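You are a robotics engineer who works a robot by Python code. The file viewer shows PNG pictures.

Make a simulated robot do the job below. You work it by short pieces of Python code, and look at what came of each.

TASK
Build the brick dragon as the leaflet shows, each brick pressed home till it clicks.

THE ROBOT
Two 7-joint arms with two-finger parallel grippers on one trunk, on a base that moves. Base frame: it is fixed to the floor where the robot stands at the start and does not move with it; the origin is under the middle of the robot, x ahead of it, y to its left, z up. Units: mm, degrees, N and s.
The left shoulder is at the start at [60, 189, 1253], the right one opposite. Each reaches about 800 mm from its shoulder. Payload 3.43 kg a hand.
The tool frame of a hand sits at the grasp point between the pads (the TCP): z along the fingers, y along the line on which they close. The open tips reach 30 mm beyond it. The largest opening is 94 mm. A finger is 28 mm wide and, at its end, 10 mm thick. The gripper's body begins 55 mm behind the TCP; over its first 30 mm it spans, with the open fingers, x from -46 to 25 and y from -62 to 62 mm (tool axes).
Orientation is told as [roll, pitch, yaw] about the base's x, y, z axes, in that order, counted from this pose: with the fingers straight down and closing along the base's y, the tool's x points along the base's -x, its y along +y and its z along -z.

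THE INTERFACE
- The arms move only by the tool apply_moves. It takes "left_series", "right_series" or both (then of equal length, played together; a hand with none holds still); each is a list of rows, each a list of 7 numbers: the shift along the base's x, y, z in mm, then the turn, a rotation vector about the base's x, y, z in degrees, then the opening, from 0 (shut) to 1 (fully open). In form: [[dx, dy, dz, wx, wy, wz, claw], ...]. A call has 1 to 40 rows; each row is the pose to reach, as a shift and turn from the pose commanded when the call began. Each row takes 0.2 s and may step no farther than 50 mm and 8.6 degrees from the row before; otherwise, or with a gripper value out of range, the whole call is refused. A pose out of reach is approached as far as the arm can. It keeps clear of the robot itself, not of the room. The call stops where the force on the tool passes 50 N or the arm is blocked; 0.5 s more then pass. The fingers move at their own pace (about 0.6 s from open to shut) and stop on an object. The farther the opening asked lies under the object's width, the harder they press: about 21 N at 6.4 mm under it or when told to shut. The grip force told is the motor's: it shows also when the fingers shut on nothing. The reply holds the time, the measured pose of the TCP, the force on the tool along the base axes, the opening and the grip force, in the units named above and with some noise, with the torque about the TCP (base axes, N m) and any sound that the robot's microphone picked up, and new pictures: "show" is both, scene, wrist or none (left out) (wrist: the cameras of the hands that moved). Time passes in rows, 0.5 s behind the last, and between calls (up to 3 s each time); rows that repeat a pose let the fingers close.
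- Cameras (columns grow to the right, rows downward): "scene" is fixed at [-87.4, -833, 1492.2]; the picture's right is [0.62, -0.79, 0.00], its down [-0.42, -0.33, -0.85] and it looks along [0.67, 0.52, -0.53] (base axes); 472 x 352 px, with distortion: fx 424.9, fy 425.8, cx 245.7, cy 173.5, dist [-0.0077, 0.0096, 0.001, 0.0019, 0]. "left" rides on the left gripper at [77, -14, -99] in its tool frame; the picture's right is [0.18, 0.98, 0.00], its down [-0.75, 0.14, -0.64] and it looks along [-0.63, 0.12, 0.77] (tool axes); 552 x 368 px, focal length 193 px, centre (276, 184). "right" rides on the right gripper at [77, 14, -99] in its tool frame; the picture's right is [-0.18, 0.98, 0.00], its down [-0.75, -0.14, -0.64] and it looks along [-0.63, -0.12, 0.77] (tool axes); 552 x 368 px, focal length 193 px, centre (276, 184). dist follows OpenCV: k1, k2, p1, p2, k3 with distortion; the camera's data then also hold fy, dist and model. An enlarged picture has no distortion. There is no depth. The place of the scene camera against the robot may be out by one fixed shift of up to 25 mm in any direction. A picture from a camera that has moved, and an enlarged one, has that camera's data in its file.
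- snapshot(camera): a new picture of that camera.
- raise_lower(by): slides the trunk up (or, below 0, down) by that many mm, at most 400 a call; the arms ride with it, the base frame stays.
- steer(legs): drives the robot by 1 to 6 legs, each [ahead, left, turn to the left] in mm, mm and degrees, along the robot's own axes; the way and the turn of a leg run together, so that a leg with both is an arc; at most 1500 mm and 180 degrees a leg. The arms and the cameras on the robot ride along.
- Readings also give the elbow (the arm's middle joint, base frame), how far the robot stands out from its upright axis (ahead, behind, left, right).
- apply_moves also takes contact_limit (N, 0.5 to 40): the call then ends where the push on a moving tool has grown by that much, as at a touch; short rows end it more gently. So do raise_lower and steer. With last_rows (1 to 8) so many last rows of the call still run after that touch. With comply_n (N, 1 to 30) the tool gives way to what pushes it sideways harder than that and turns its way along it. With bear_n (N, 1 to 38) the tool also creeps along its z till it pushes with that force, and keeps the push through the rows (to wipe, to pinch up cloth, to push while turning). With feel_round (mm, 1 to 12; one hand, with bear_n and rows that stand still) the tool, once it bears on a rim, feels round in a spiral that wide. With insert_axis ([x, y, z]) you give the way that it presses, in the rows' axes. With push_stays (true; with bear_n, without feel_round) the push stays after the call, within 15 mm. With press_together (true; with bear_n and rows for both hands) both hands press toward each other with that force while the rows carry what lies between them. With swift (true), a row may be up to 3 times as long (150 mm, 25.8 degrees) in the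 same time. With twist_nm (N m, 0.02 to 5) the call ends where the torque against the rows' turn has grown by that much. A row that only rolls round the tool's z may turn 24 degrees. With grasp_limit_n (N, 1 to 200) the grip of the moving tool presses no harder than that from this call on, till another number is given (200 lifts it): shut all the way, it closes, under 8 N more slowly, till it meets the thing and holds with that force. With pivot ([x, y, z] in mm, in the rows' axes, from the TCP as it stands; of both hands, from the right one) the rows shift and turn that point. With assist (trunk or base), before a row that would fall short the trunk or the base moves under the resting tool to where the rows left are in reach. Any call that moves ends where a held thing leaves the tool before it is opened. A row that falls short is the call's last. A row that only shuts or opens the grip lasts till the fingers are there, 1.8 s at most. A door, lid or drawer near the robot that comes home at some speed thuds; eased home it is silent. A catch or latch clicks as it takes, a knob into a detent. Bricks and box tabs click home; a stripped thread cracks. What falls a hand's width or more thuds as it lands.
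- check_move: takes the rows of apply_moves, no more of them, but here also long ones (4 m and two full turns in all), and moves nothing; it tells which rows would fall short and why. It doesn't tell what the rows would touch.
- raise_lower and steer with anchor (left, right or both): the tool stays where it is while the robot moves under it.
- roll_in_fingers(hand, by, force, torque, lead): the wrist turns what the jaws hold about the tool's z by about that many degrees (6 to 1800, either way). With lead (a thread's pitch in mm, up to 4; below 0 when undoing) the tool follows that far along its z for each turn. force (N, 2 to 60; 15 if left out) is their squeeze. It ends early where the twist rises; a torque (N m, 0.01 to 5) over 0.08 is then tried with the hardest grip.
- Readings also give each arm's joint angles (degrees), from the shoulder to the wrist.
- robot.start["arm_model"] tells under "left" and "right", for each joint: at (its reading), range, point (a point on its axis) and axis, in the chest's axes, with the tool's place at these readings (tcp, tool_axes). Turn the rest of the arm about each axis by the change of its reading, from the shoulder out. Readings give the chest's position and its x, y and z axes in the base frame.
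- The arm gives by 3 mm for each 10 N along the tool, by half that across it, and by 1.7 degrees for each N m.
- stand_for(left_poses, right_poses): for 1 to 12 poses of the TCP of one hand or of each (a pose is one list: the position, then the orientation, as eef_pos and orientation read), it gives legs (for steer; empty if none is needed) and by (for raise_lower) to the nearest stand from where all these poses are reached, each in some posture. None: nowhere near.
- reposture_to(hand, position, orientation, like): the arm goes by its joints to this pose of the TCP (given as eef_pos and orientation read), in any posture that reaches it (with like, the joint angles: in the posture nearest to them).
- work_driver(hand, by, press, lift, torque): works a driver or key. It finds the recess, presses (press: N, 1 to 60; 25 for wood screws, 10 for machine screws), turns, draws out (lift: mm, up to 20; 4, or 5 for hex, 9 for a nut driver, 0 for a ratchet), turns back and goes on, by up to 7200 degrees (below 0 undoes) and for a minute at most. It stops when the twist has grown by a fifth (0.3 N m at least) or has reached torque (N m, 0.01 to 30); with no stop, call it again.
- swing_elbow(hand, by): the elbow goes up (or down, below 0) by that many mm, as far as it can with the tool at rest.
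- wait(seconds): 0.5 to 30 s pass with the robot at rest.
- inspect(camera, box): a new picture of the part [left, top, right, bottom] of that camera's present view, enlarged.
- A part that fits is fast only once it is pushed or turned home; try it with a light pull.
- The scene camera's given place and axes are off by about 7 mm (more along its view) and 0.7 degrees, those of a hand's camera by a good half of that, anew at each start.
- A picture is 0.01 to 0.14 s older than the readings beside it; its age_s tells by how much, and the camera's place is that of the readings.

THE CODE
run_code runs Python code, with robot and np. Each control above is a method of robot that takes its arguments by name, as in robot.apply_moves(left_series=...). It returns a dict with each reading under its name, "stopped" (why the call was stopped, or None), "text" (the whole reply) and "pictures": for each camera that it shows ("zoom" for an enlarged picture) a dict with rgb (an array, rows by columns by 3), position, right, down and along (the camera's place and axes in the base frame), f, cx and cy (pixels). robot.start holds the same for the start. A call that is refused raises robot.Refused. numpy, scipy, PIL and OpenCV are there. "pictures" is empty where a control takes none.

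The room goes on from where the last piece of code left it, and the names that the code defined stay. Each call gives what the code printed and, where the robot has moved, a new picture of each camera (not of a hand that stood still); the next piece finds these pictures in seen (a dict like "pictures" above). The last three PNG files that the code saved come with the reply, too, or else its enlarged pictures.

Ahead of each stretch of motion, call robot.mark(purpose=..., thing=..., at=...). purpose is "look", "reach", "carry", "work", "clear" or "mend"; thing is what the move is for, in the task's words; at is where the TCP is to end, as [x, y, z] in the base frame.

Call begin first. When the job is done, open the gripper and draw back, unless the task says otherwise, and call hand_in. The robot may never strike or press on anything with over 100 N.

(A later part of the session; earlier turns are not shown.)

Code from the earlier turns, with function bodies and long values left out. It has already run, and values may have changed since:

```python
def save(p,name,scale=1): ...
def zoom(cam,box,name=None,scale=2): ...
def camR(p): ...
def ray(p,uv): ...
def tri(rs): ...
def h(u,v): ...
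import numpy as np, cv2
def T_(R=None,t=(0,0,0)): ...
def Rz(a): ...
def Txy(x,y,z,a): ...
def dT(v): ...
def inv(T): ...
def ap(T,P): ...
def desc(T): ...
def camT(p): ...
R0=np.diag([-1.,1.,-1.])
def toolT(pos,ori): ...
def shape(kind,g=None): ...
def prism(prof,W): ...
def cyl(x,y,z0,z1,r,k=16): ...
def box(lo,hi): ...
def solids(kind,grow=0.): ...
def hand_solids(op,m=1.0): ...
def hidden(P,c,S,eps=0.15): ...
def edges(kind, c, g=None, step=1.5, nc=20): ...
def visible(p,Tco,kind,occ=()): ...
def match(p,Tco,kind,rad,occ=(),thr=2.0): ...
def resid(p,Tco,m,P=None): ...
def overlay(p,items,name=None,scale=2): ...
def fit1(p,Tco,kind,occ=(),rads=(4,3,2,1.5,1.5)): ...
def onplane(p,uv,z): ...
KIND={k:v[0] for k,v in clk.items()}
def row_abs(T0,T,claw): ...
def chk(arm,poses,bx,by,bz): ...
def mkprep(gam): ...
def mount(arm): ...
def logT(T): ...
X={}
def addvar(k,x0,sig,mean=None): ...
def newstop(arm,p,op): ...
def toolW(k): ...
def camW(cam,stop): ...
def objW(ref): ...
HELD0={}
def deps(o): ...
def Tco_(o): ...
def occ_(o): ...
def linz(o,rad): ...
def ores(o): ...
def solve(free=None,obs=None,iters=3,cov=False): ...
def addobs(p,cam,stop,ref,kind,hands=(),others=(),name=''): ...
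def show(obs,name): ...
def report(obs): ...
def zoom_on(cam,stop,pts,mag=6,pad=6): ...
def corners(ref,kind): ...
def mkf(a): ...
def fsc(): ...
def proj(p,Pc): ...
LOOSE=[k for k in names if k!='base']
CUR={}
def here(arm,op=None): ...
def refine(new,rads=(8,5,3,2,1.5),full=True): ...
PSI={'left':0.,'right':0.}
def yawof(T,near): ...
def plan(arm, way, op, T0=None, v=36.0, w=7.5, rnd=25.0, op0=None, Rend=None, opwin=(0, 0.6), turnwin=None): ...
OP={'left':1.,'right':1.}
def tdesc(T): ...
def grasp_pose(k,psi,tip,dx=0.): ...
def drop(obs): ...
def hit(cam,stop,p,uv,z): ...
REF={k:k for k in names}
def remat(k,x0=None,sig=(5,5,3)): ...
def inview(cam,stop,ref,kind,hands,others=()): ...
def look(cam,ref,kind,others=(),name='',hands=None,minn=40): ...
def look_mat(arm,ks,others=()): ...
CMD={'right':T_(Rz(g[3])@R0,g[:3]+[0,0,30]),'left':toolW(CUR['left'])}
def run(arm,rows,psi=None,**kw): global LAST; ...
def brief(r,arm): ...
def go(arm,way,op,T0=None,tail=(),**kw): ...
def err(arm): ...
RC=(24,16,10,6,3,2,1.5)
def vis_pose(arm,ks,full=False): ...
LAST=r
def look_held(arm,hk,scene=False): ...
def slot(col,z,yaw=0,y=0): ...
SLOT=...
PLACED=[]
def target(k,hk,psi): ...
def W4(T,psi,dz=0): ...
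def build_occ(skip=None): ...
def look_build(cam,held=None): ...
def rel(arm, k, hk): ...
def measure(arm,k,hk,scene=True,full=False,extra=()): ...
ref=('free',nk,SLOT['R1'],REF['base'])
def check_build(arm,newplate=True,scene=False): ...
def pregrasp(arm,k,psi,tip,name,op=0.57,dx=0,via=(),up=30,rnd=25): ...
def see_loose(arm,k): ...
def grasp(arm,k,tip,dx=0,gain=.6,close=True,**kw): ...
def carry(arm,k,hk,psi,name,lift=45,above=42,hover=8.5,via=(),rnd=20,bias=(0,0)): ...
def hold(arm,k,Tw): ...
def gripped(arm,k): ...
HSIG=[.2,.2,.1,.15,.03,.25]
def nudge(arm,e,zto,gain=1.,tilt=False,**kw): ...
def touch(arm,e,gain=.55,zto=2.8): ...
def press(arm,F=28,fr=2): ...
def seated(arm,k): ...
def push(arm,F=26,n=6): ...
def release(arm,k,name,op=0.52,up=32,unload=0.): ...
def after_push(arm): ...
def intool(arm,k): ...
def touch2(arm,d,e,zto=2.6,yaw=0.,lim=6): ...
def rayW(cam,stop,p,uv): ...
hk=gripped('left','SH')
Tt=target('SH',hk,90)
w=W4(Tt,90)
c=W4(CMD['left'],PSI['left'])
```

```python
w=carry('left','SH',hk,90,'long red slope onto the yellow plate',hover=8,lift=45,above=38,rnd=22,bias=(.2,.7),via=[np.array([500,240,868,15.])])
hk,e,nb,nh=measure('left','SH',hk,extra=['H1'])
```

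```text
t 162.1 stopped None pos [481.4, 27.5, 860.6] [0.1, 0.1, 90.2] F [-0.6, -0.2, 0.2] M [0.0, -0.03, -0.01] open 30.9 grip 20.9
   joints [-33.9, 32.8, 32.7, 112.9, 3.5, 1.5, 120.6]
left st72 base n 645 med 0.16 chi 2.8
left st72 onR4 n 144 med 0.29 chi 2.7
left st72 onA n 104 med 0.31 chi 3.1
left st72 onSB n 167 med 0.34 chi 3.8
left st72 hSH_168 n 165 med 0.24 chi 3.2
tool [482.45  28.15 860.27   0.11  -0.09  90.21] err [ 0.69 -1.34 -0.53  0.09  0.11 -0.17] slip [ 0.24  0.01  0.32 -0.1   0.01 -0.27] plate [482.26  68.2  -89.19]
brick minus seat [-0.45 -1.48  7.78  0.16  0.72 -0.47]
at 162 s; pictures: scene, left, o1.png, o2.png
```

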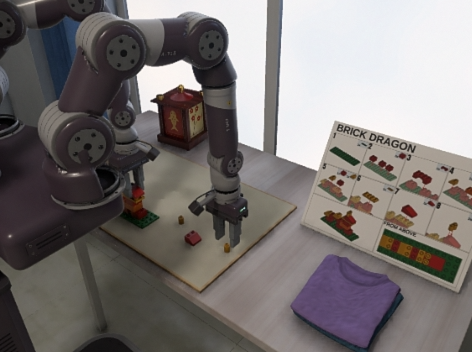

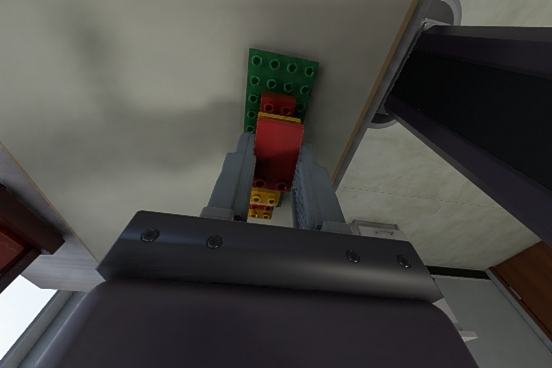

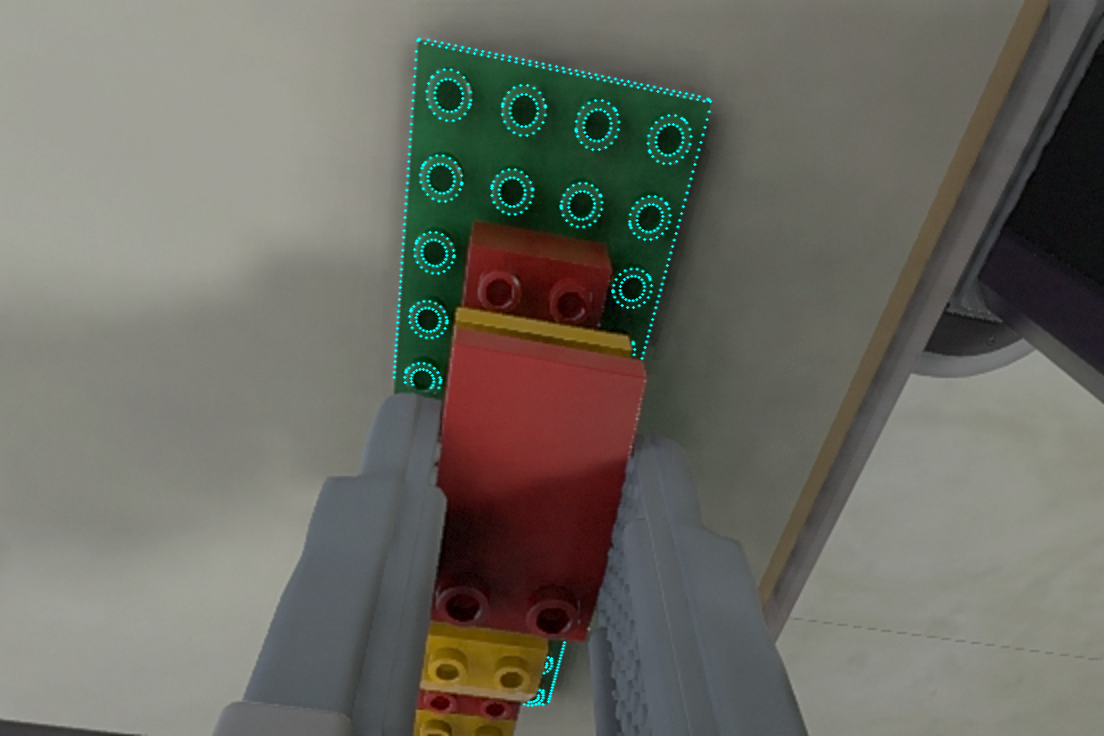

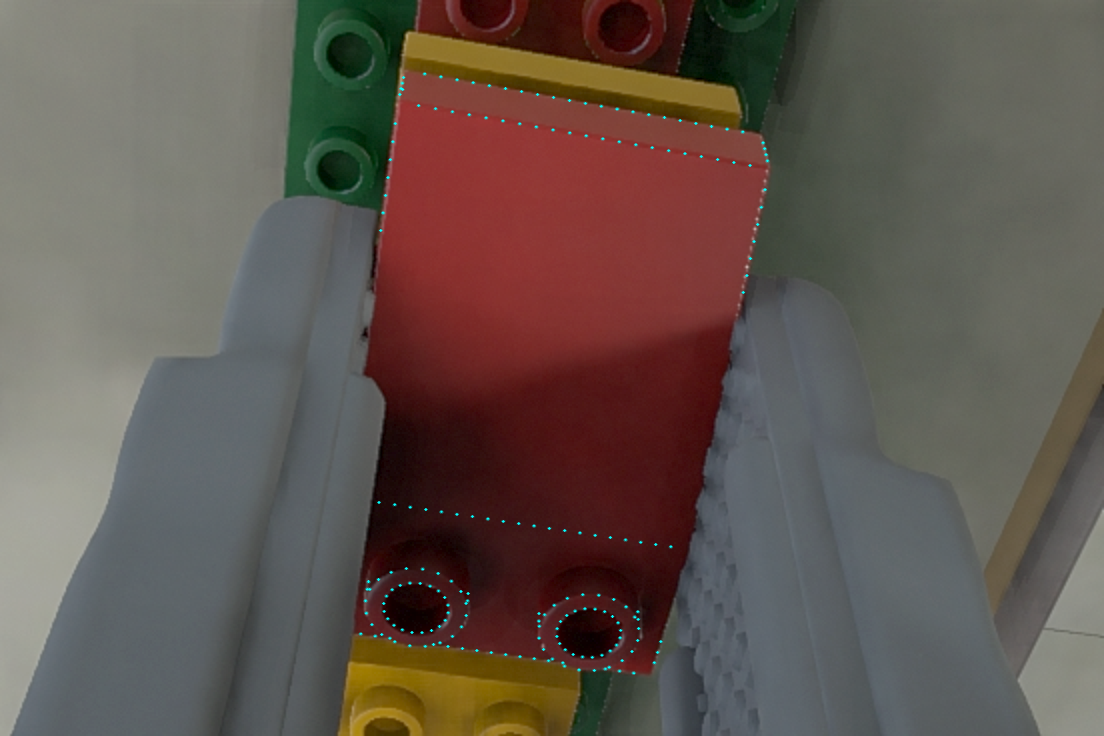

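```python
robot.mark(purpose='work',thing='press the head slope home',at=[float(x) for x in w[:3]])
touch2('left',(.1,.9),e,yaw=.35)
hk,e,nb,nh=measure('left','SH',hk)
if e[2]<3.65:
    r=push('left',F=29,n=7);nb,nh=seated('left','SH')
```

```text
t 163.2 stopped None pos [481.0, 29.8, 857.2] [0.1, 0.0, 90.7] F [0.1, 0.0, -1.2] M [0.0, 0.01, -0.01] open 30.9 grip 21.0
left st73 base n 665 med 0.17 chi 2.8
left st73 onR4 n 143 med 0.32 chi 2.8
left st73 onA n 95 med 0.36 chi 3.0
left st73 onSB n 170 med 0.33 chi 3.5
left st73 hSH_170 n 83 med 0.21 chi 1.3
tool [482.73  30.05 855.61   0.18  -0.14  90.59] err [ 0.87 -0.34  0.    0.13  0.19 -0.14] slip [ 1.4   0.01 -0.13  0.02  0.01  0.17] plate [482.26  68.2  -89.19]
brick minus seat [-0.18 -0.96  2.99  0.21  0.78  0.08]
t 164.8 stopped None pos [480.1, 29.6, 852.6] [0.0, 0.1, 90.7] F [-0.3, 1.5, 25.8] M [-0.01, 0.03, -0.05] open 31.0 grip 20.4
   >> left_mean force: [-0.67, 1.62, 21.7]
   >> right_mean force: [-0.04, 0.13, 0.02]
   >> heard: click
left st74 base n 668 med 0.19 chi 3.0
left st74 onR4 n 166 med 0.25 chi 2.4
left st74 onSB n 172 med 0.37 chi 2.5
left st74 base n 668 med 0.19 chi 3.0
left st74 onR4 n 166 med 0.25 chi 2.4
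left st74 onSB n 172 med 0.37 chi 2.5
left st74 SH n 140 med 0.25 chi 0.2
plate [481.53  68.89 -89.03] slid [-0.73  0.69  0.16] brick vs slot [-0.14  0.01 -0.28 -0.13 -0.19 -0.24] tool [482.01  30.76 850.78   0.01   0.06  90.8 ]
at 165 s; pictures: scene, left, o1.png, o2.png
```

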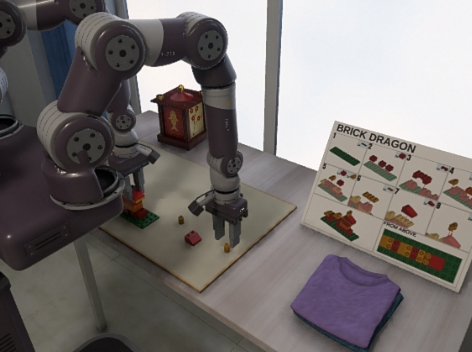

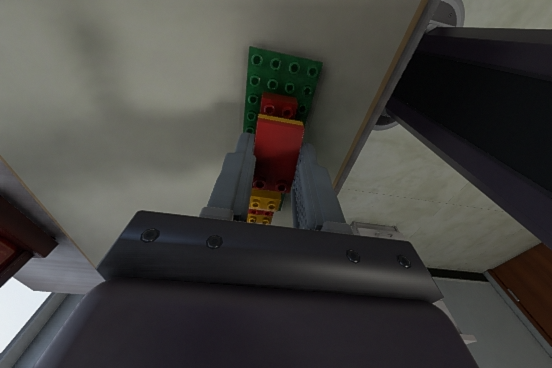

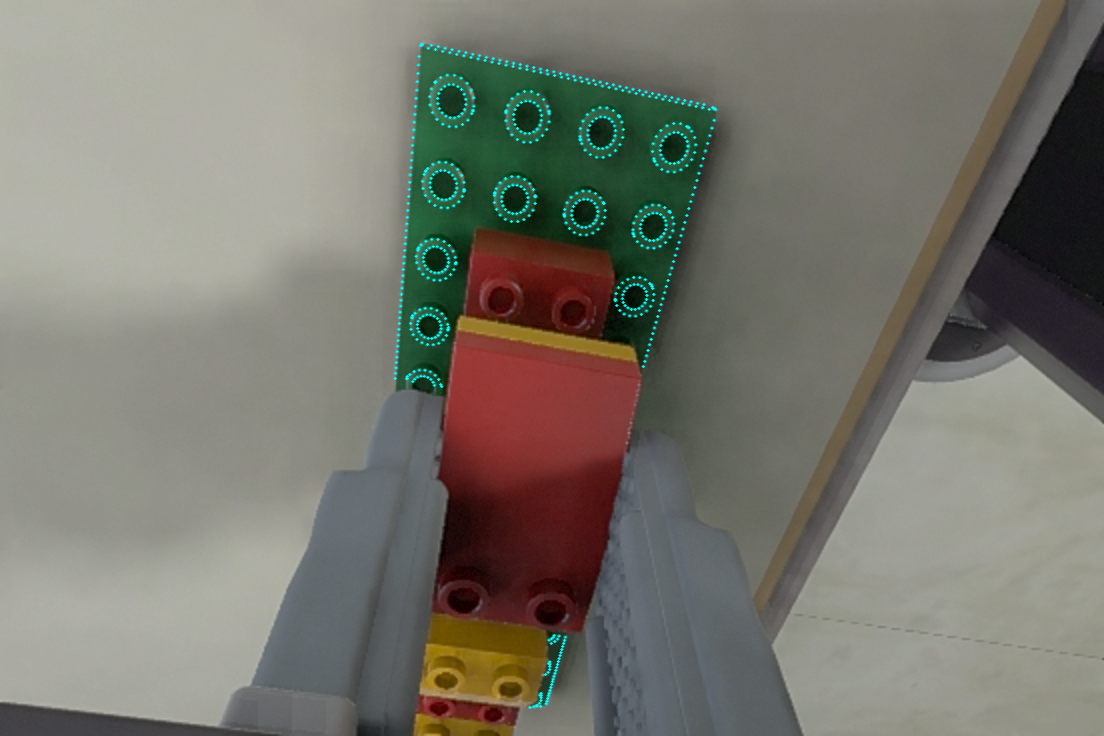

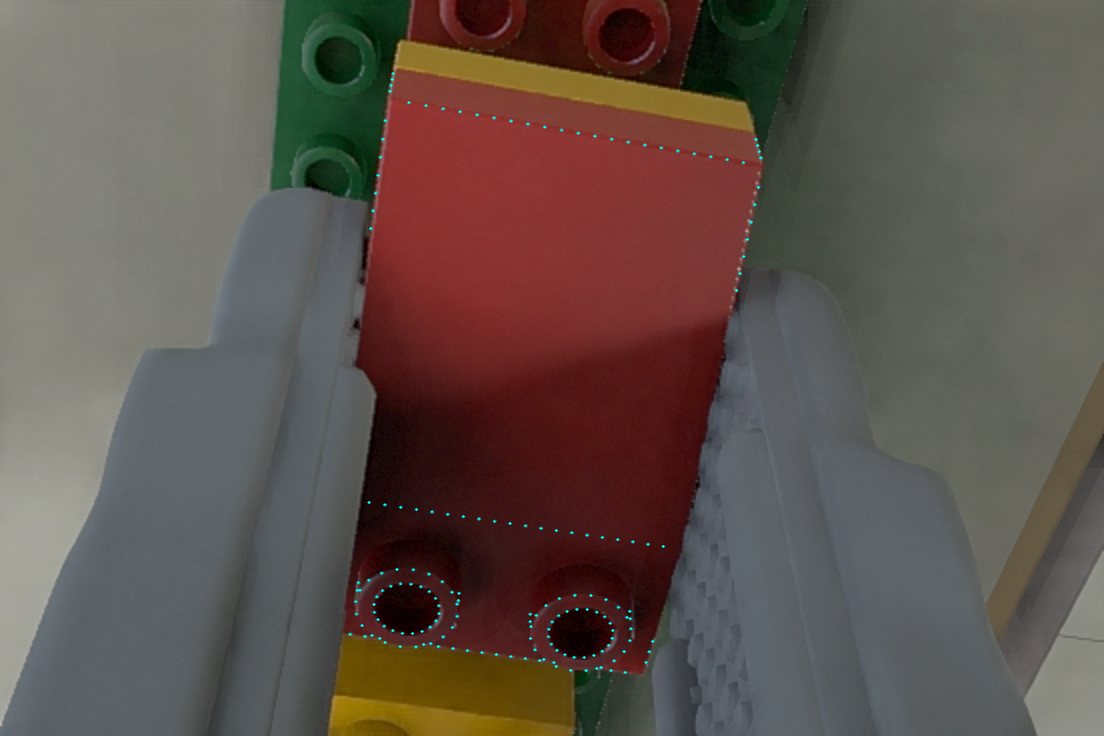

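```python
PLACED.append('SH');u=after_push('left')
def release_to(arm,name,unload,way,op=.52,up=36):
    c=W4(CMD[arm],PSI[arm]);robot.mark(purpose='clear',thing=name,at=[float(x) for x in way[-1][:3]])
    T0=CMD[arm].copy();T0[2,3]+=unload
    rows,psi=plan(arm,[c+[0,0,unload+up,0]]+list(way),op,T0=T0,op0=op,rnd=14)
    rows=[[0,0,0,0,0,0,OP[arm]],[0,0,0,0,0,0,op]]+rows
    for q in rows: q[2]=float(q[2]+unload)
    ck=robot.check_move(**{arm+'_series':rows})['text']
    if 'every row' not in ck: print('CHECK:',ck);raise RuntimeError('not in reach')
    return run(arm,rows,psi)
release_to('left','head slope',u,[np.array([590,260,930,PSI['left']])],up=44)
here('left')
def measure(arm,k,hk,scene=False,full=False,extra=()):
    here(arm);hk2='h%s_%d'%(k,len(X));HELD0[hk2]=HELD0[hk]@dT(X[hk]);addvar(hk2,np.zeros(6),HSIG if KIND[k]!='round' else [.2,.2,.1,.1,.03,.01]);KIND[hk2]=KIND[k]
    nb=look_build(arm,(arm,hk2))+look_mat(arm,extra);refine(nb,rads=RC,full=False)
    nh=look(arm,('held',hk2,CUR[arm]),KIND[k],build_occ(),hk2,minn=20)
    refine(nh,rads=(4,3,2,1.5),full=full)
    print('tool',tdesc(toolW(CUR[arm])),'err',err(arm),'slip',X[hk2].round(2),'plate',X[REF['base']].round(2))
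    e=rel(arm,k,hk2)
    if nb: show([nb[0]],'o1.png')
    if nh: show([nh[0]],'o2.png')
    return hk2,e,nb,nh
new=see_loose('right','H2')
CMD['right'][:3,3]+=err('right')[:3]*[.4,.4,.5]
g=grasp_pose(REF['H2'],.6,4.5)
robot.mark(purpose='reach',thing='first yellow round brick (horn)',at=[float(x) for x in g[:3]])
grasp('right','H2',4.5,gain=.5,close=False)
new=see_loose('right','H2');T=intool('right','H2')
```

```text
t 168.3 stopped None pos [588.1, 260.2, 932.6] [0.0, 0.1, 90.7] F [-0.4, 0.8, 0.4] M [0.01, -0.01, 0.0] open 48.7 grip 0.1
right st76 H2 n 143 med 0.47 chi 4.0
right st76 H1 n 124 med 0.40 chi 2.8
right st76 X1 n 241 med 0.27 chi 2.6
moved [-0.01  0.06  0.  ] tool [ 528.84 -270.13  816.09   -0.02    0.12    0.69] err [-0.81 -2.58  0.44 -0.02  0.12  0.09]
t 170.1 stopped None pos [530.1, -266.9, 783.5] [0.0, -0.2, 0.8] F [0.8, 0.0, 0.2] M [0.03, 0.04, -0.02] open 37.5 grip 0.1
right st77 H2 n 139 med 0.52 chi 3.2
right st77 H1 n 127 med 0.49 chi 4.3
right st77 X1 n 236 med 0.29 chi 3.9
moved [ 0.04 -0.03  0.  ] tool [ 529.23 -268.28  783.75    0.24   -0.09    0.7 ] err [-0.77 -1.29  1.1   0.25 -0.09  0.1 ]
brick in tool [  0.52   0.33 -35.6   -0.24   0.09   1.  ]
at 170 s; pictures: scene, right, left, o1.png
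```

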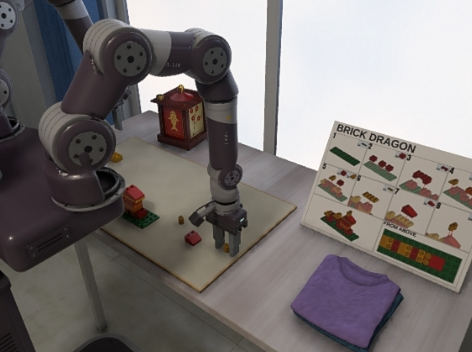

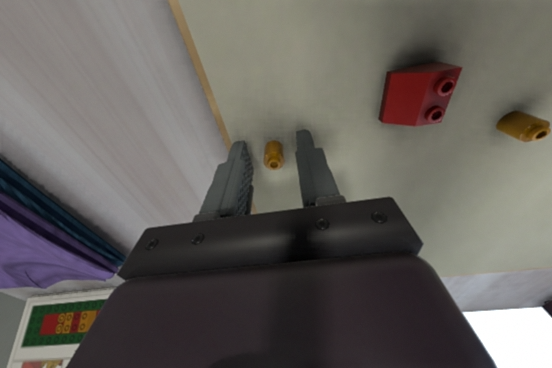

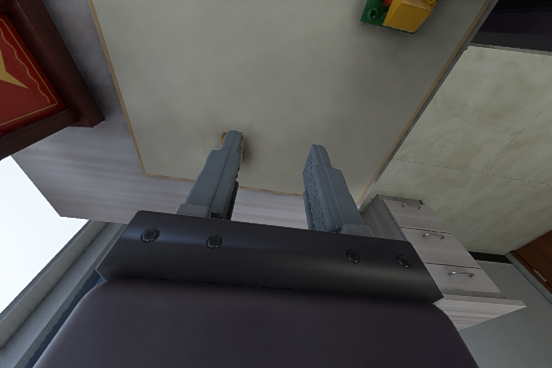

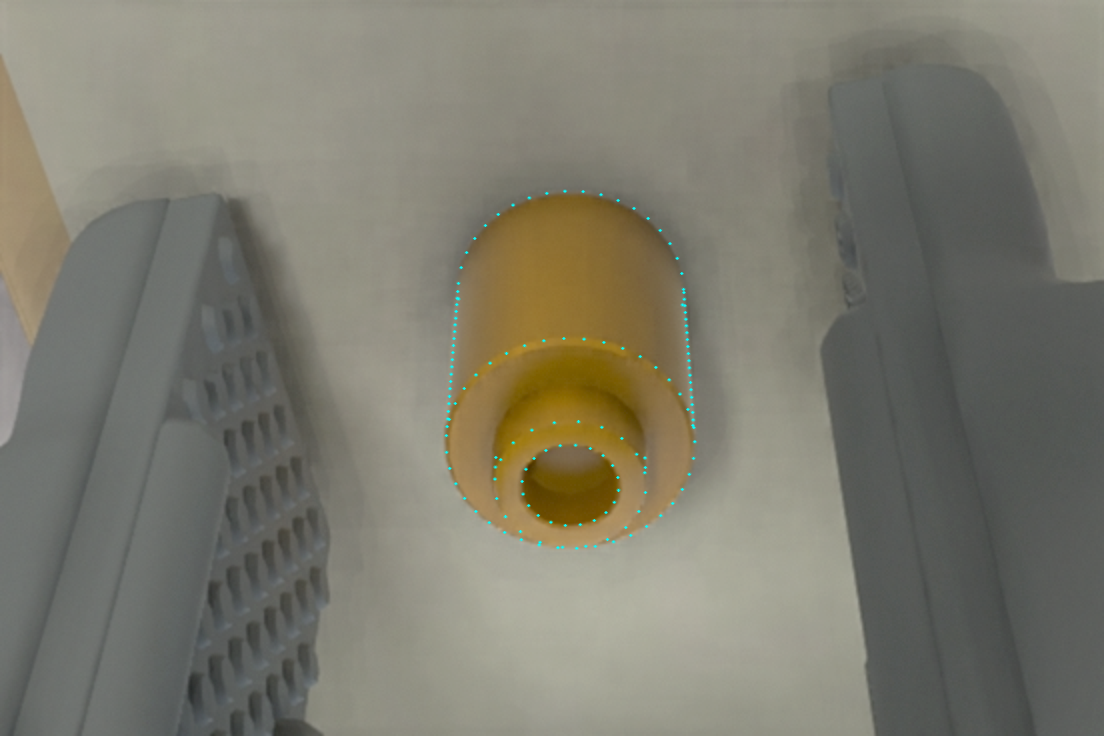

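```python
r=run('right',[[0,0,-.6,0,0,0,.25],[0,0,-.6,0,0,0,0]])
def gripped(arm,k,rads=(10,6,3,2,1.5)):
    here(arm);ex=look_mat(arm,[q for q in LOOSE if q!=k],build_occ())+look_build(arm)
    if ex: refine(ex,rads=RC,full=False)
    hk=hold(arm,k,objW(('mat',REF[k])))
    nh=look(arm,('held',hk,CUR[arm]),KIND[k],name=hk,minn=20);refine(nh,rads=rads,full=False)
    print('in hand',desc(T_(R0)@HELD0[hk]@dT(X[hk])),'world',desc(objW(('held',hk,CUR[arm]))),'err',err(arm));show([nh[0]],'o2.png')
    return hk
hk=gripped('right','H2')
```

```text
t 171.1 stopped None pos [529.3, -265.4, 783.2] [0.1, -0.1, 0.8] F [0.7, -0.1, -0.4] M [-0.01, 0.02, -0.02] open 14.7 grip 21.0
right st78 H1 n 123 med 0.51 chi 3.9
right st78 X1 n 239 med 0.29 chi 3.6
right st78 hH2_180 n 66 med 0.37 chi 1.6
in hand [  0.85  -0.28 -35.29  -0.33   0.01   0.  ] world [ 529.89 -267.54  748.08   -0.09   -0.03    0.69] err [-0.99 -0.44  1.31  0.24 -0.03  0.09]
at 171 s; pictures: scene, right, o2.png
```

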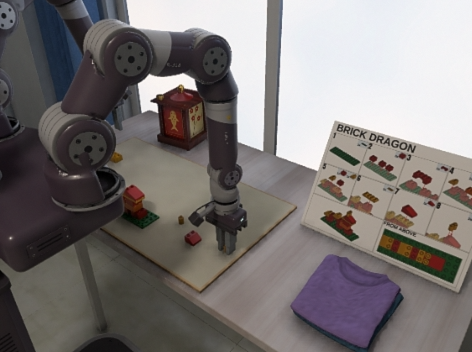

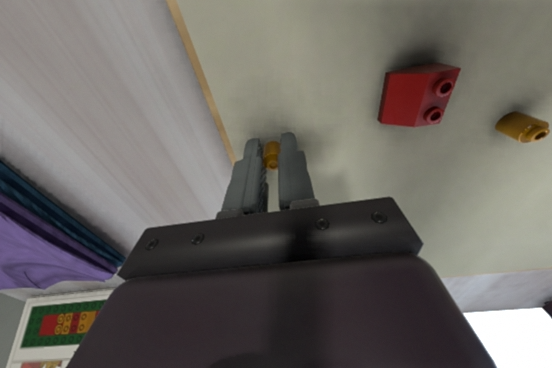

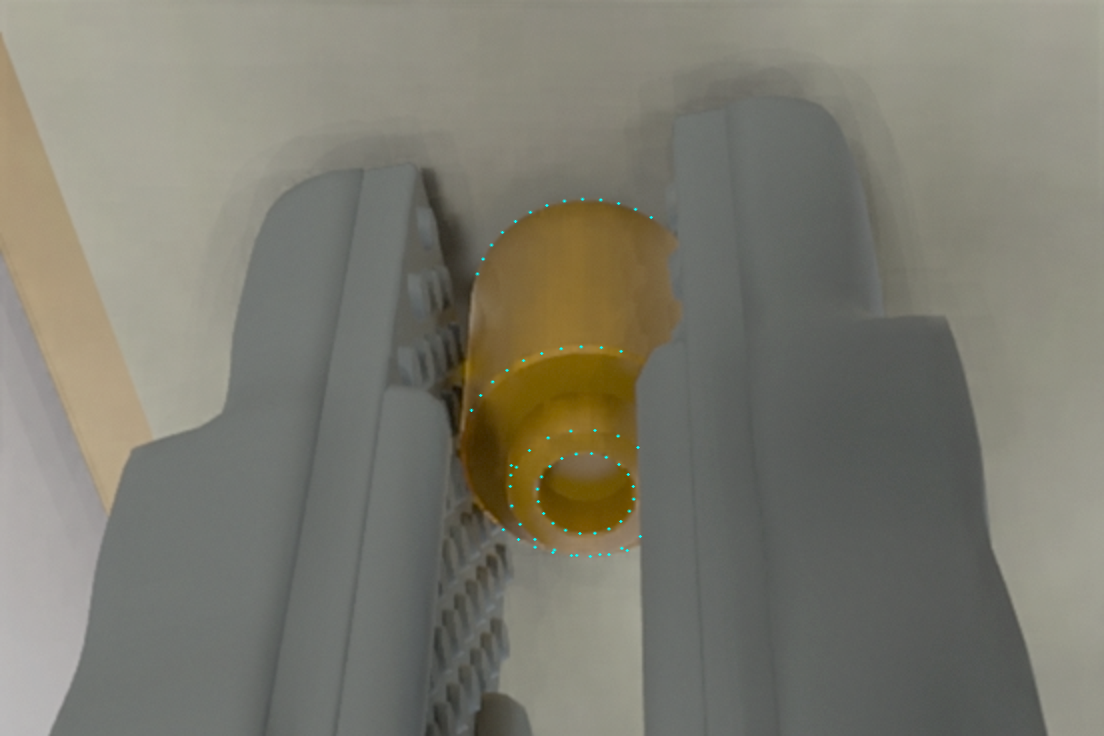

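```python
LOOSE.remove('H2')
w=carry('right','H2',hk,0.9,'first horn onto the head',hover=7.5,lift=70,above=32,rnd=20,bias=(0,.3))
hk,e,nb,nh=measure('right','H2',hk,extra=['H1','X1'])
show([nb[-1]],'o3.png')
```

```text
t 175.2 stopped None pos [473.4, 48.1, 880.9] [0.0, -0.1, 0.8] F [-0.4, -0.2, -0.4] M [0.0, 0.02, -0.01] open 14.7 grip 21.0
   joints [-45.6, 25.3, 41.0, 99.0, 0.3, 14.6, 44.6]
right st79 base n 525 med 0.24 chi 10.9
right st79 onR4 n 54 med 0.85 chi 8.4
right st79 onA n 262 med 0.39 chi 5.6
right st79 onSA n 176 med 0.51 chi 8.3
right st79 onO n 60 med 0.47 chi 6.7
right st79 onSB n 210 med 0.50 chi 9.5
right st79 onP n 54 med 0.79 chi 6.4
right st79 onSH n 57 med 0.29 chi 5.1
right st79 H1 n 111 med 0.67 chi 7.5
right st79 X1 n 246 med 0.49 chi 9.7
right st79 hH2_182 n 58 med 0.32 chi 1.2
tool [474.    48.99 881.04  -0.05  -0.15   0.4 ] err [ 0.91  3.88  0.5  -0.05 -0.15 -0.5 ] slip [ 0.09  0.02 -0.01 -0.03 -0.    0.  ] plate [481.59  68.86 -89.16]
brick minus seat [ 1.09  3.97  7.99 -0.41 -0.15 -0.51]
at 175 s; pictures: scene, right, o1.png, o2.png, o3.png
```

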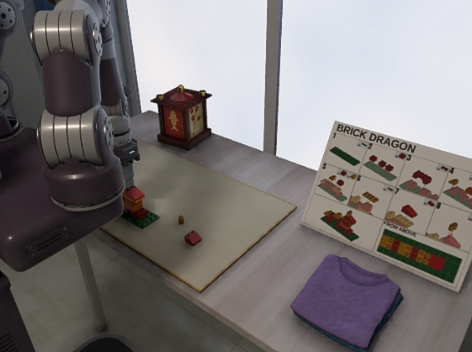

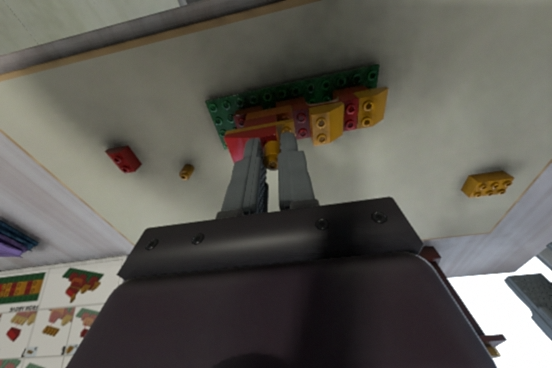

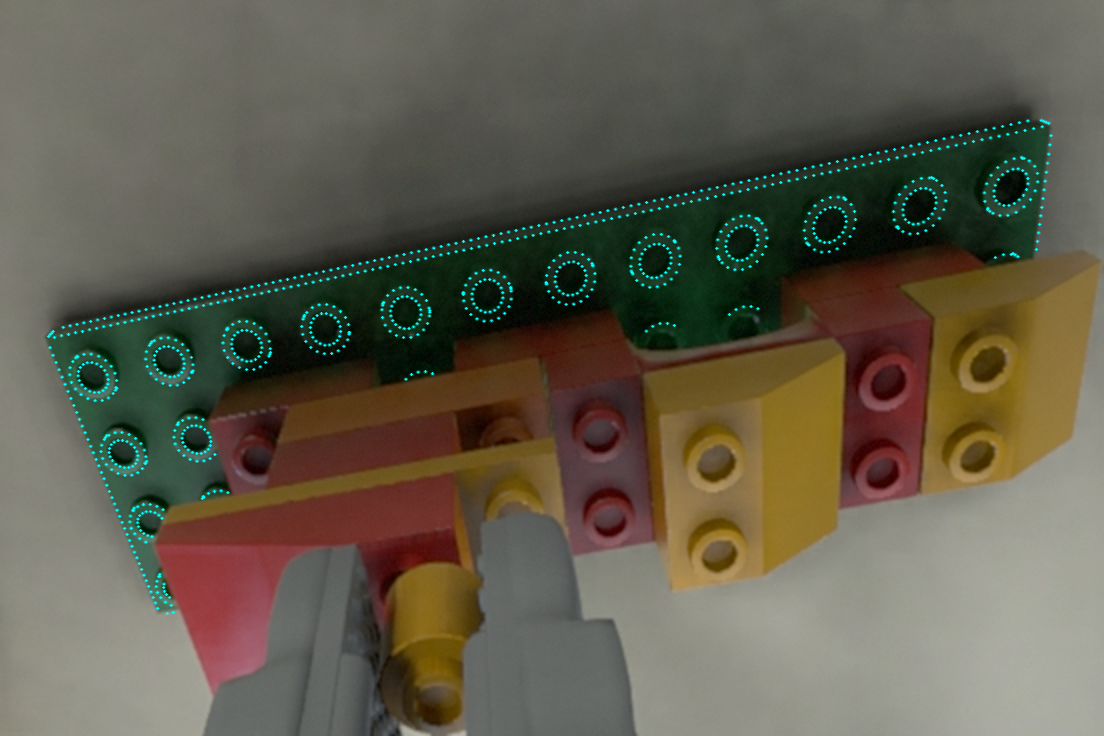

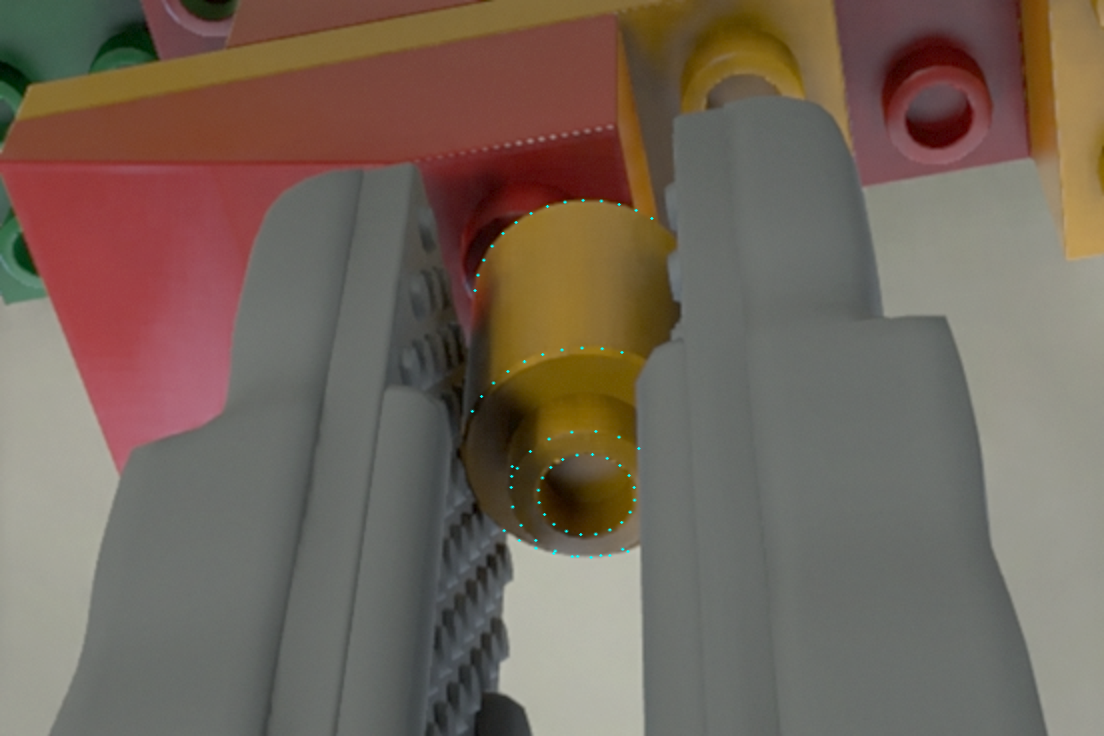

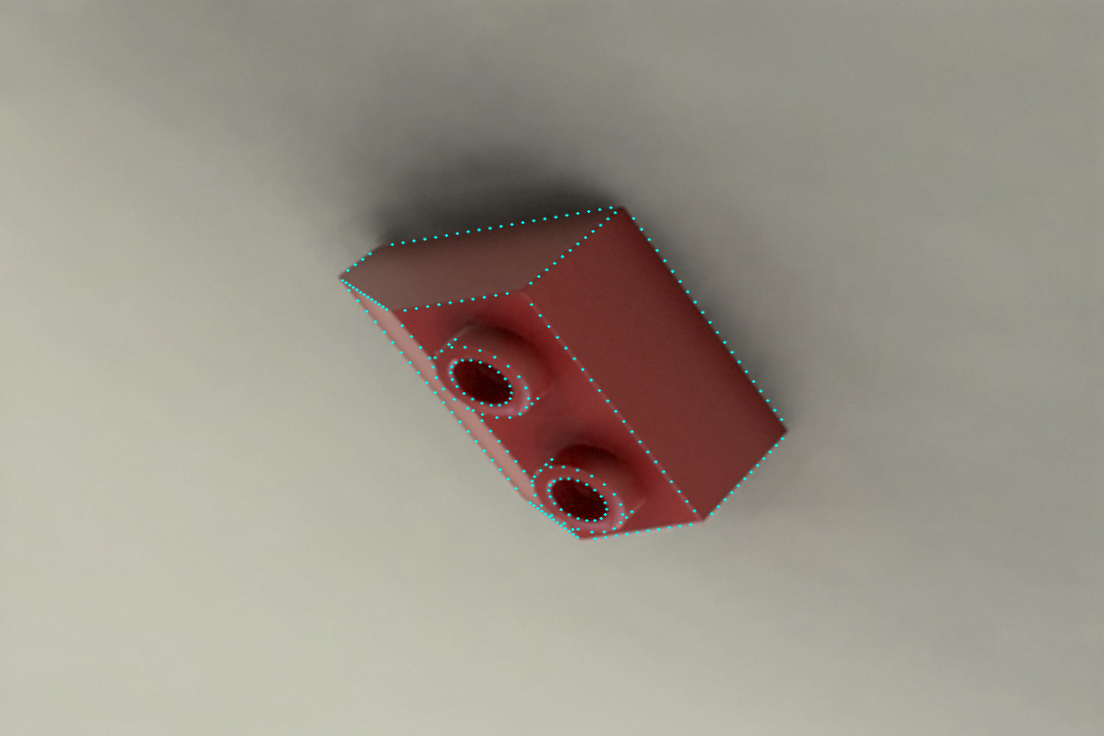

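```python
drop(nb)
X[CUR['right']][:]=0
ex=look_mat('right',['H1','X1']);refine(ex,rads=RC,full=False)
remat('base',sig=(5,5,2))
nb=look_build('right',('right',hk));refine(nb,rads=RC,full=False)
print('tool',tdesc(toolW(CUR['right'])),'err',err('right'),'plate',X[REF['base']].round(2));e=rel('right','H2',hk)
show([o for o in nb if o['name']=='onSH'],'o1.png')
ref=('held',hk,CUR['right'])
ps=zoom_on('scene',None,corners(('on',REF['base'],SLOT['SH']),'s23'))
osc=[dict(p=ps,cam='scene',stop=None,ref=r_,kind=k_,hands=[CUR['right']],others=build_occ(n_),name=n_) for r_,k_,n_ in [(('on',REF['base'],SLOT[q]),KIND[q],q) for q in PLACED]+[(ref,'round','H2'),(('mat',REF['base']),'base','base')]]
show(osc,'o2.png');
```

```text
right st79 H1 n 138 med 0.38 chi 2.4
right st79 X1 n 239 med 0.36 chi 5.3
right st79 base n 588 med 0.11 chi 1.8
right st79 onR4 n 67 med 0.25 chi 3.8
right st79 onA n 263 med 0.39 chi 3.4
right st79 onSA n 186 med 0.27 chi 3.5
right st79 onO n 60 med 0.34 chi 3.6
right st79 onSB n 220 med 0.39 chi 5.5
right st79 onP n 54 med 0.51 chi 5.5
tool [473.65  47.24 880.72   0.16  -0.19   0.62] err [ 0.56  2.12  0.18  0.16 -0.18 -0.28] plate [481.04  67.45 -89.14]
brick minus seat [ 1.31  3.76  7.67 -0.2  -0.19 -0.28]
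Traceback (most recent call last):
  File "code82", line 8, in <module>
    show([o for o in nb if o['name']=='onSH'],'o1.png')
    ~~~~^^^^^^^^^^^^^^^^^^^^^^^^^^^^^^^^^^^^^^^^^^^^^^^
IndexError: list index out of range
at 175 s; pictures: 760_zoom.png, 761_zoom.png, 762_zoom.png
```

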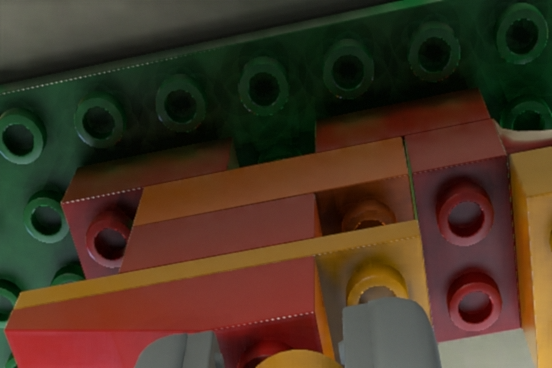

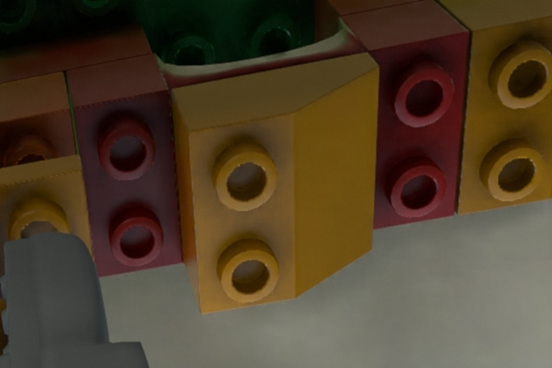

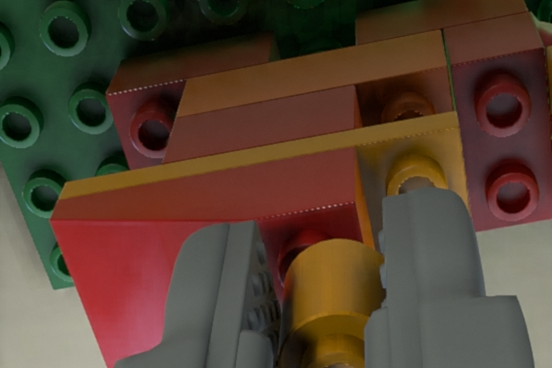

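```python
def overlay_all(cam,p,name,held=None):
    s=None if cam=='scene' else CUR[cam];hands=[CUR['right']] if cam!='left' else [CUR['left']]
    items=[(('on',REF['base'],SLOT[q]),KIND[q],q) for q in PLACED]+[(('mat',REF['base']),'base','base')]
    ho=[]
    if held: ref=('held',held,CUR['right']);ho=[(ref,'round')]
    obs=[dict(p=p,cam=cam,stop=s,ref=r_,kind=k_,hands=hands,others=build_occ(n_)+ho,name=n_,mg=-.3) for r_,k_,n_ in items]
    if held: obs.append(dict(p=p,cam=cam,stop=s,ref=ref,kind='round',hands=hands,others=build_occ(),name='h',mg=-.3))
    show(obs,name);return obs
hp=corners(('on',REF['base'],SLOT['SH']),'s23')
overlay_all('right',zoom_on('right',CUR['right'],hp),'o1.png',hk)
ps=zoom_on('scene',None,hp);overlay_all('scene',ps,'o2.png',hk);
```

```text
at 175 s; pictures: o1.png, o2.png
```

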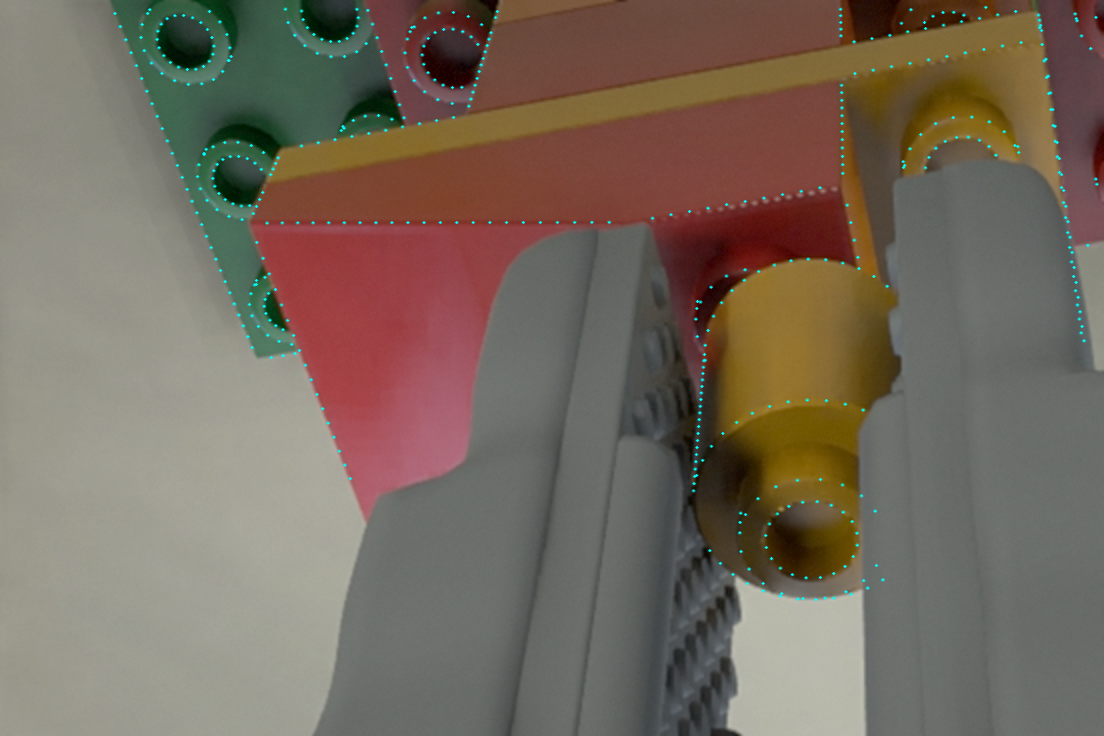

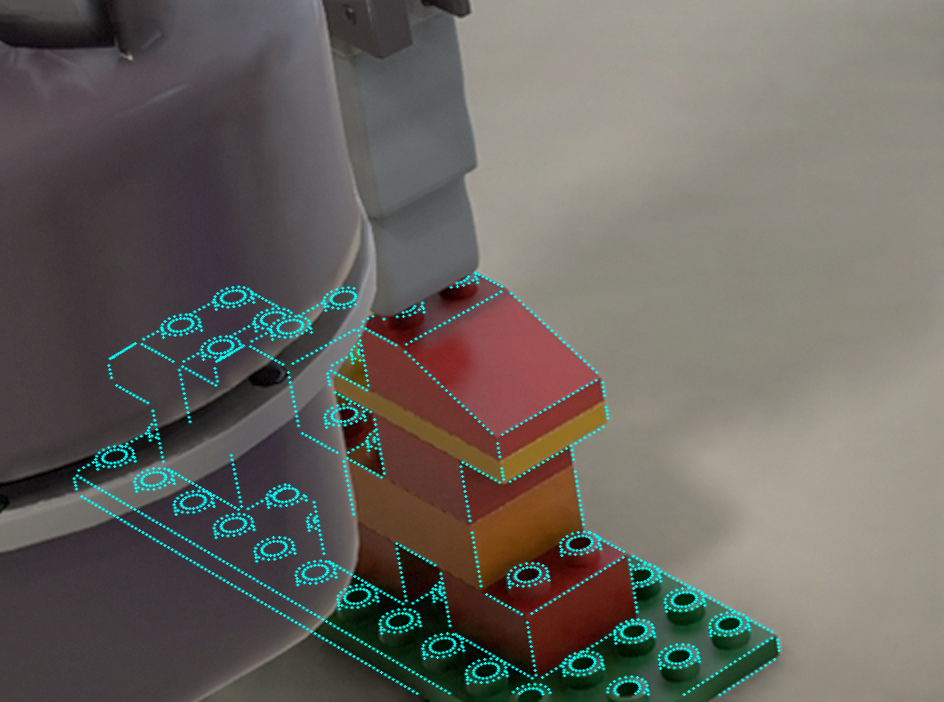

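```python
r=run('right',[[-.7,-1.9,-1.2,0,0,0,0],[-1.05,-2.8,-1.9,0,0,0,0],[-1.1,-3.0,-2.1,0,0,0,0]])
hk,e,nb,nh=measure('right','H2',hk)
```

```text
t 176.1 stopped None pos [471.9, 43.4, 878.2] [0.1, 0.0, 0.5] F [-0.3, 0.7, 0.6] M [-0.04, -0.02, -0.02] open 14.7 grip 21.2
right st80 base n 651 med 0.15 chi 2.0
right st80 onR4 n 73 med 0.26 chi 2.8
right st80 onA n 263 med 0.36 chi 3.8
right st80 onSA n 181 med 0.35 chi 2.7
right st80 onO n 60 med 0.46 chi 5.0
right st80 onSB n 220 med 0.31 chi 4.7
right st80 hH2_185 n 57 med 0.43 chi 1.6
tool [472.22  43.3  878.62   0.26  -0.04   0.66] err [ 0.24  1.18  0.18  0.26 -0.03 -0.24] slip [ 0.01  0.   -0.01 -0.06 -0.    0.  ] plate [481.03  67.45 -89.14]
brick minus seat [-0.2  -0.11  5.56 -0.16 -0.04 -0.24]
at 176 s; pictures: scene, right, o1.png, o2.png
```

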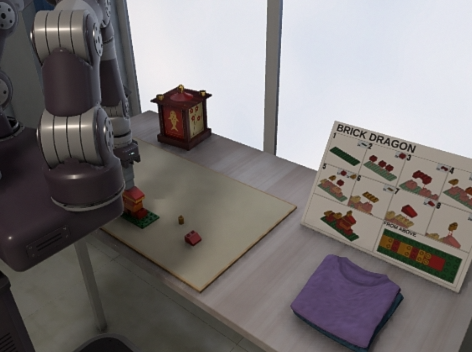

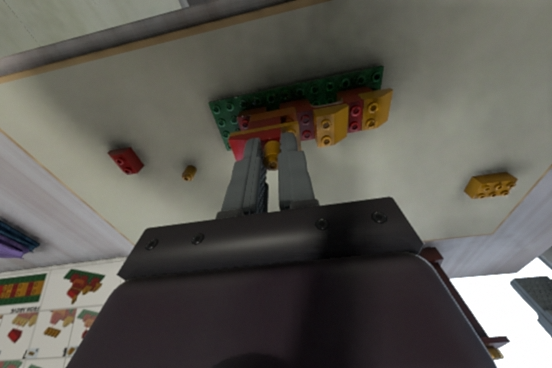

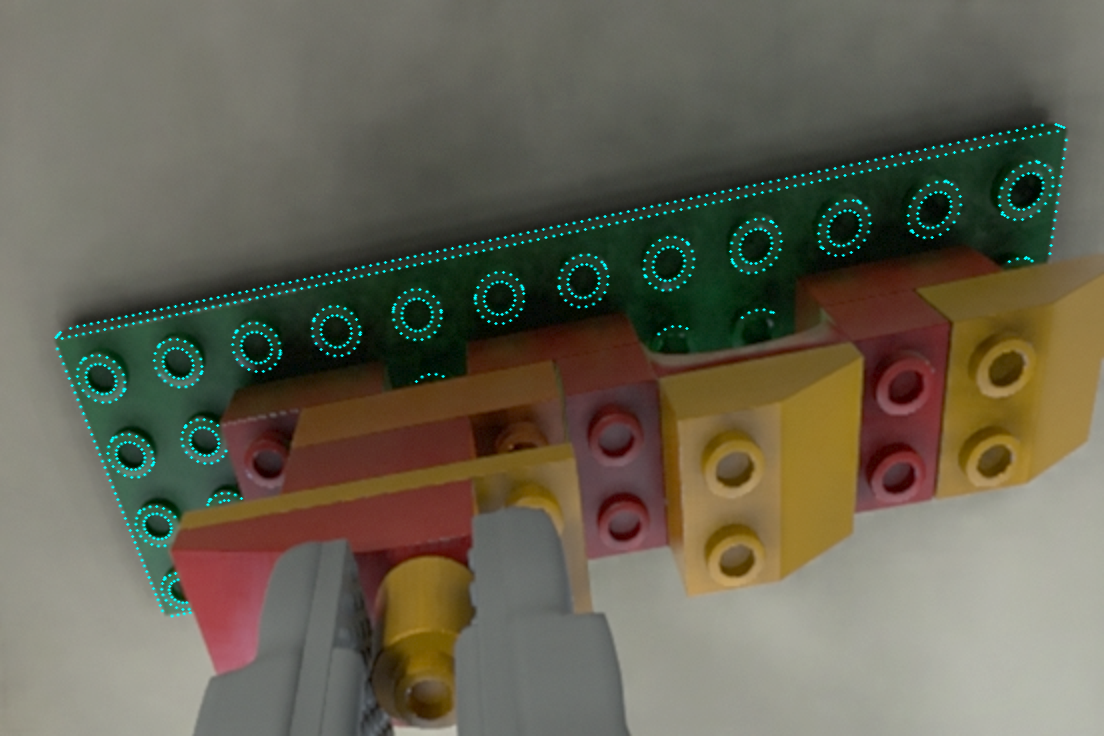

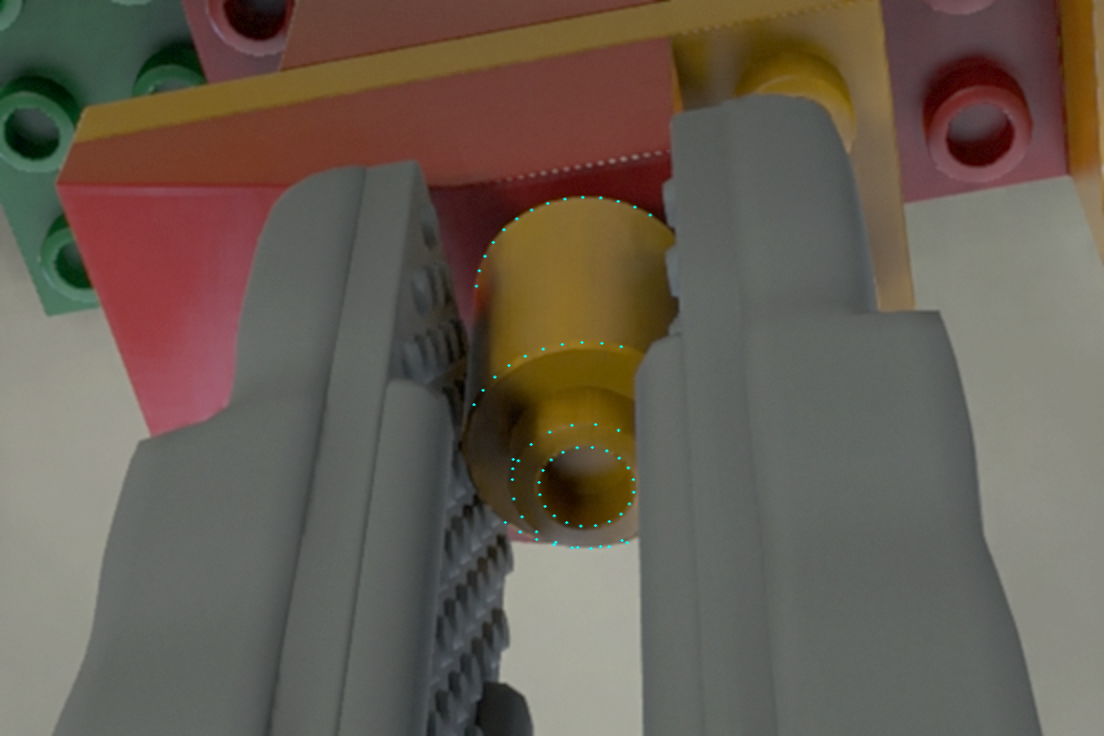

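```python
robot.mark(purpose='work',thing='press the first horn home',at=[float(x) for x in w[:3]])
touch2('right',(.15,.1),e,zto=2.8,lim=5)
hk,e,nb,nh=measure('right','H2',hk)
if e[2]<3.65:
    r=push('right',F=16,n=5)
    hk,e,nb,nh=measure('right','H2',hk)
```

```text
t 177.2 stopped None pos [471.2, 44.0, 876.6] [0.1, 0.0, 0.6] F [-0.2, -0.5, 0.0] M [0.03, -0.03, -0.03] open 14.7 grip 20.8
right st81 base n 511 med 0.15 chi 1.4
right st81 onR4 n 74 med 0.30 chi 2.6
right st81 onA n 261 med 0.39 chi 4.4
right st81 onSA n 177 med 0.31 chi 3.3
right st81 onO n 60 med 0.44 chi 4.7
right st81 onSB n 219 med 0.33 chi 5.0
right st81 hH2_187 n 57 med 0.55 chi 1.9
tool [471.32  42.89 876.56   0.21  -0.01   0.69] err [-0.81  0.68  0.88  0.21 -0.01 -0.21] slip [ 0.01 -0.01 -0.01 -0.05 -0.01  0.  ] plate [481.03  67.45 -89.14]
brick minus seat [-1.1  -0.55  3.49 -0.25 -0.02 -0.21]
t 178.4 stopped None pos [471.1, 44.1, 876.5] [0.1, -0.1, 0.7] F [-1.6, -3.1, 16.5] M [-0.04, -0.04, -0.04] open 14.7 grip 20.9
   >> left_mean force: [0.0, 0.09, -0.08]
   >> right_mean force: [-1.38, -2.34, 14.59]
right st82 base n 672 med 0.14 chi 1.8
right st82 onR4 n 73 med 0.25 chi 2.4
right st82 onA n 263 med 0.39 chi 3.7
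right st82 onSA n 177 med 0.29 chi 2.8
right st82 onO n 60 med 0.44 chi 5.2
right st82 onSB n 219 med 0.30 chi 4.9
right st82 hH2_189 n 54 med 0.38 chi 1.8
tool [471.28  43.03 876.46   0.31  -0.22   0.68] err [-0.86  0.81  0.78  0.31 -0.21 -0.22] slip [ 0.   -0.02 -0.02 -0.02 -0.01  0.  ] plate [481.03  67.45 -89.14]
brick minus seat [-1.02 -0.38  3.36 -0.17 -0.24 -0.22]
at 178 s; pictures: scene, o1.png, o2.png
```

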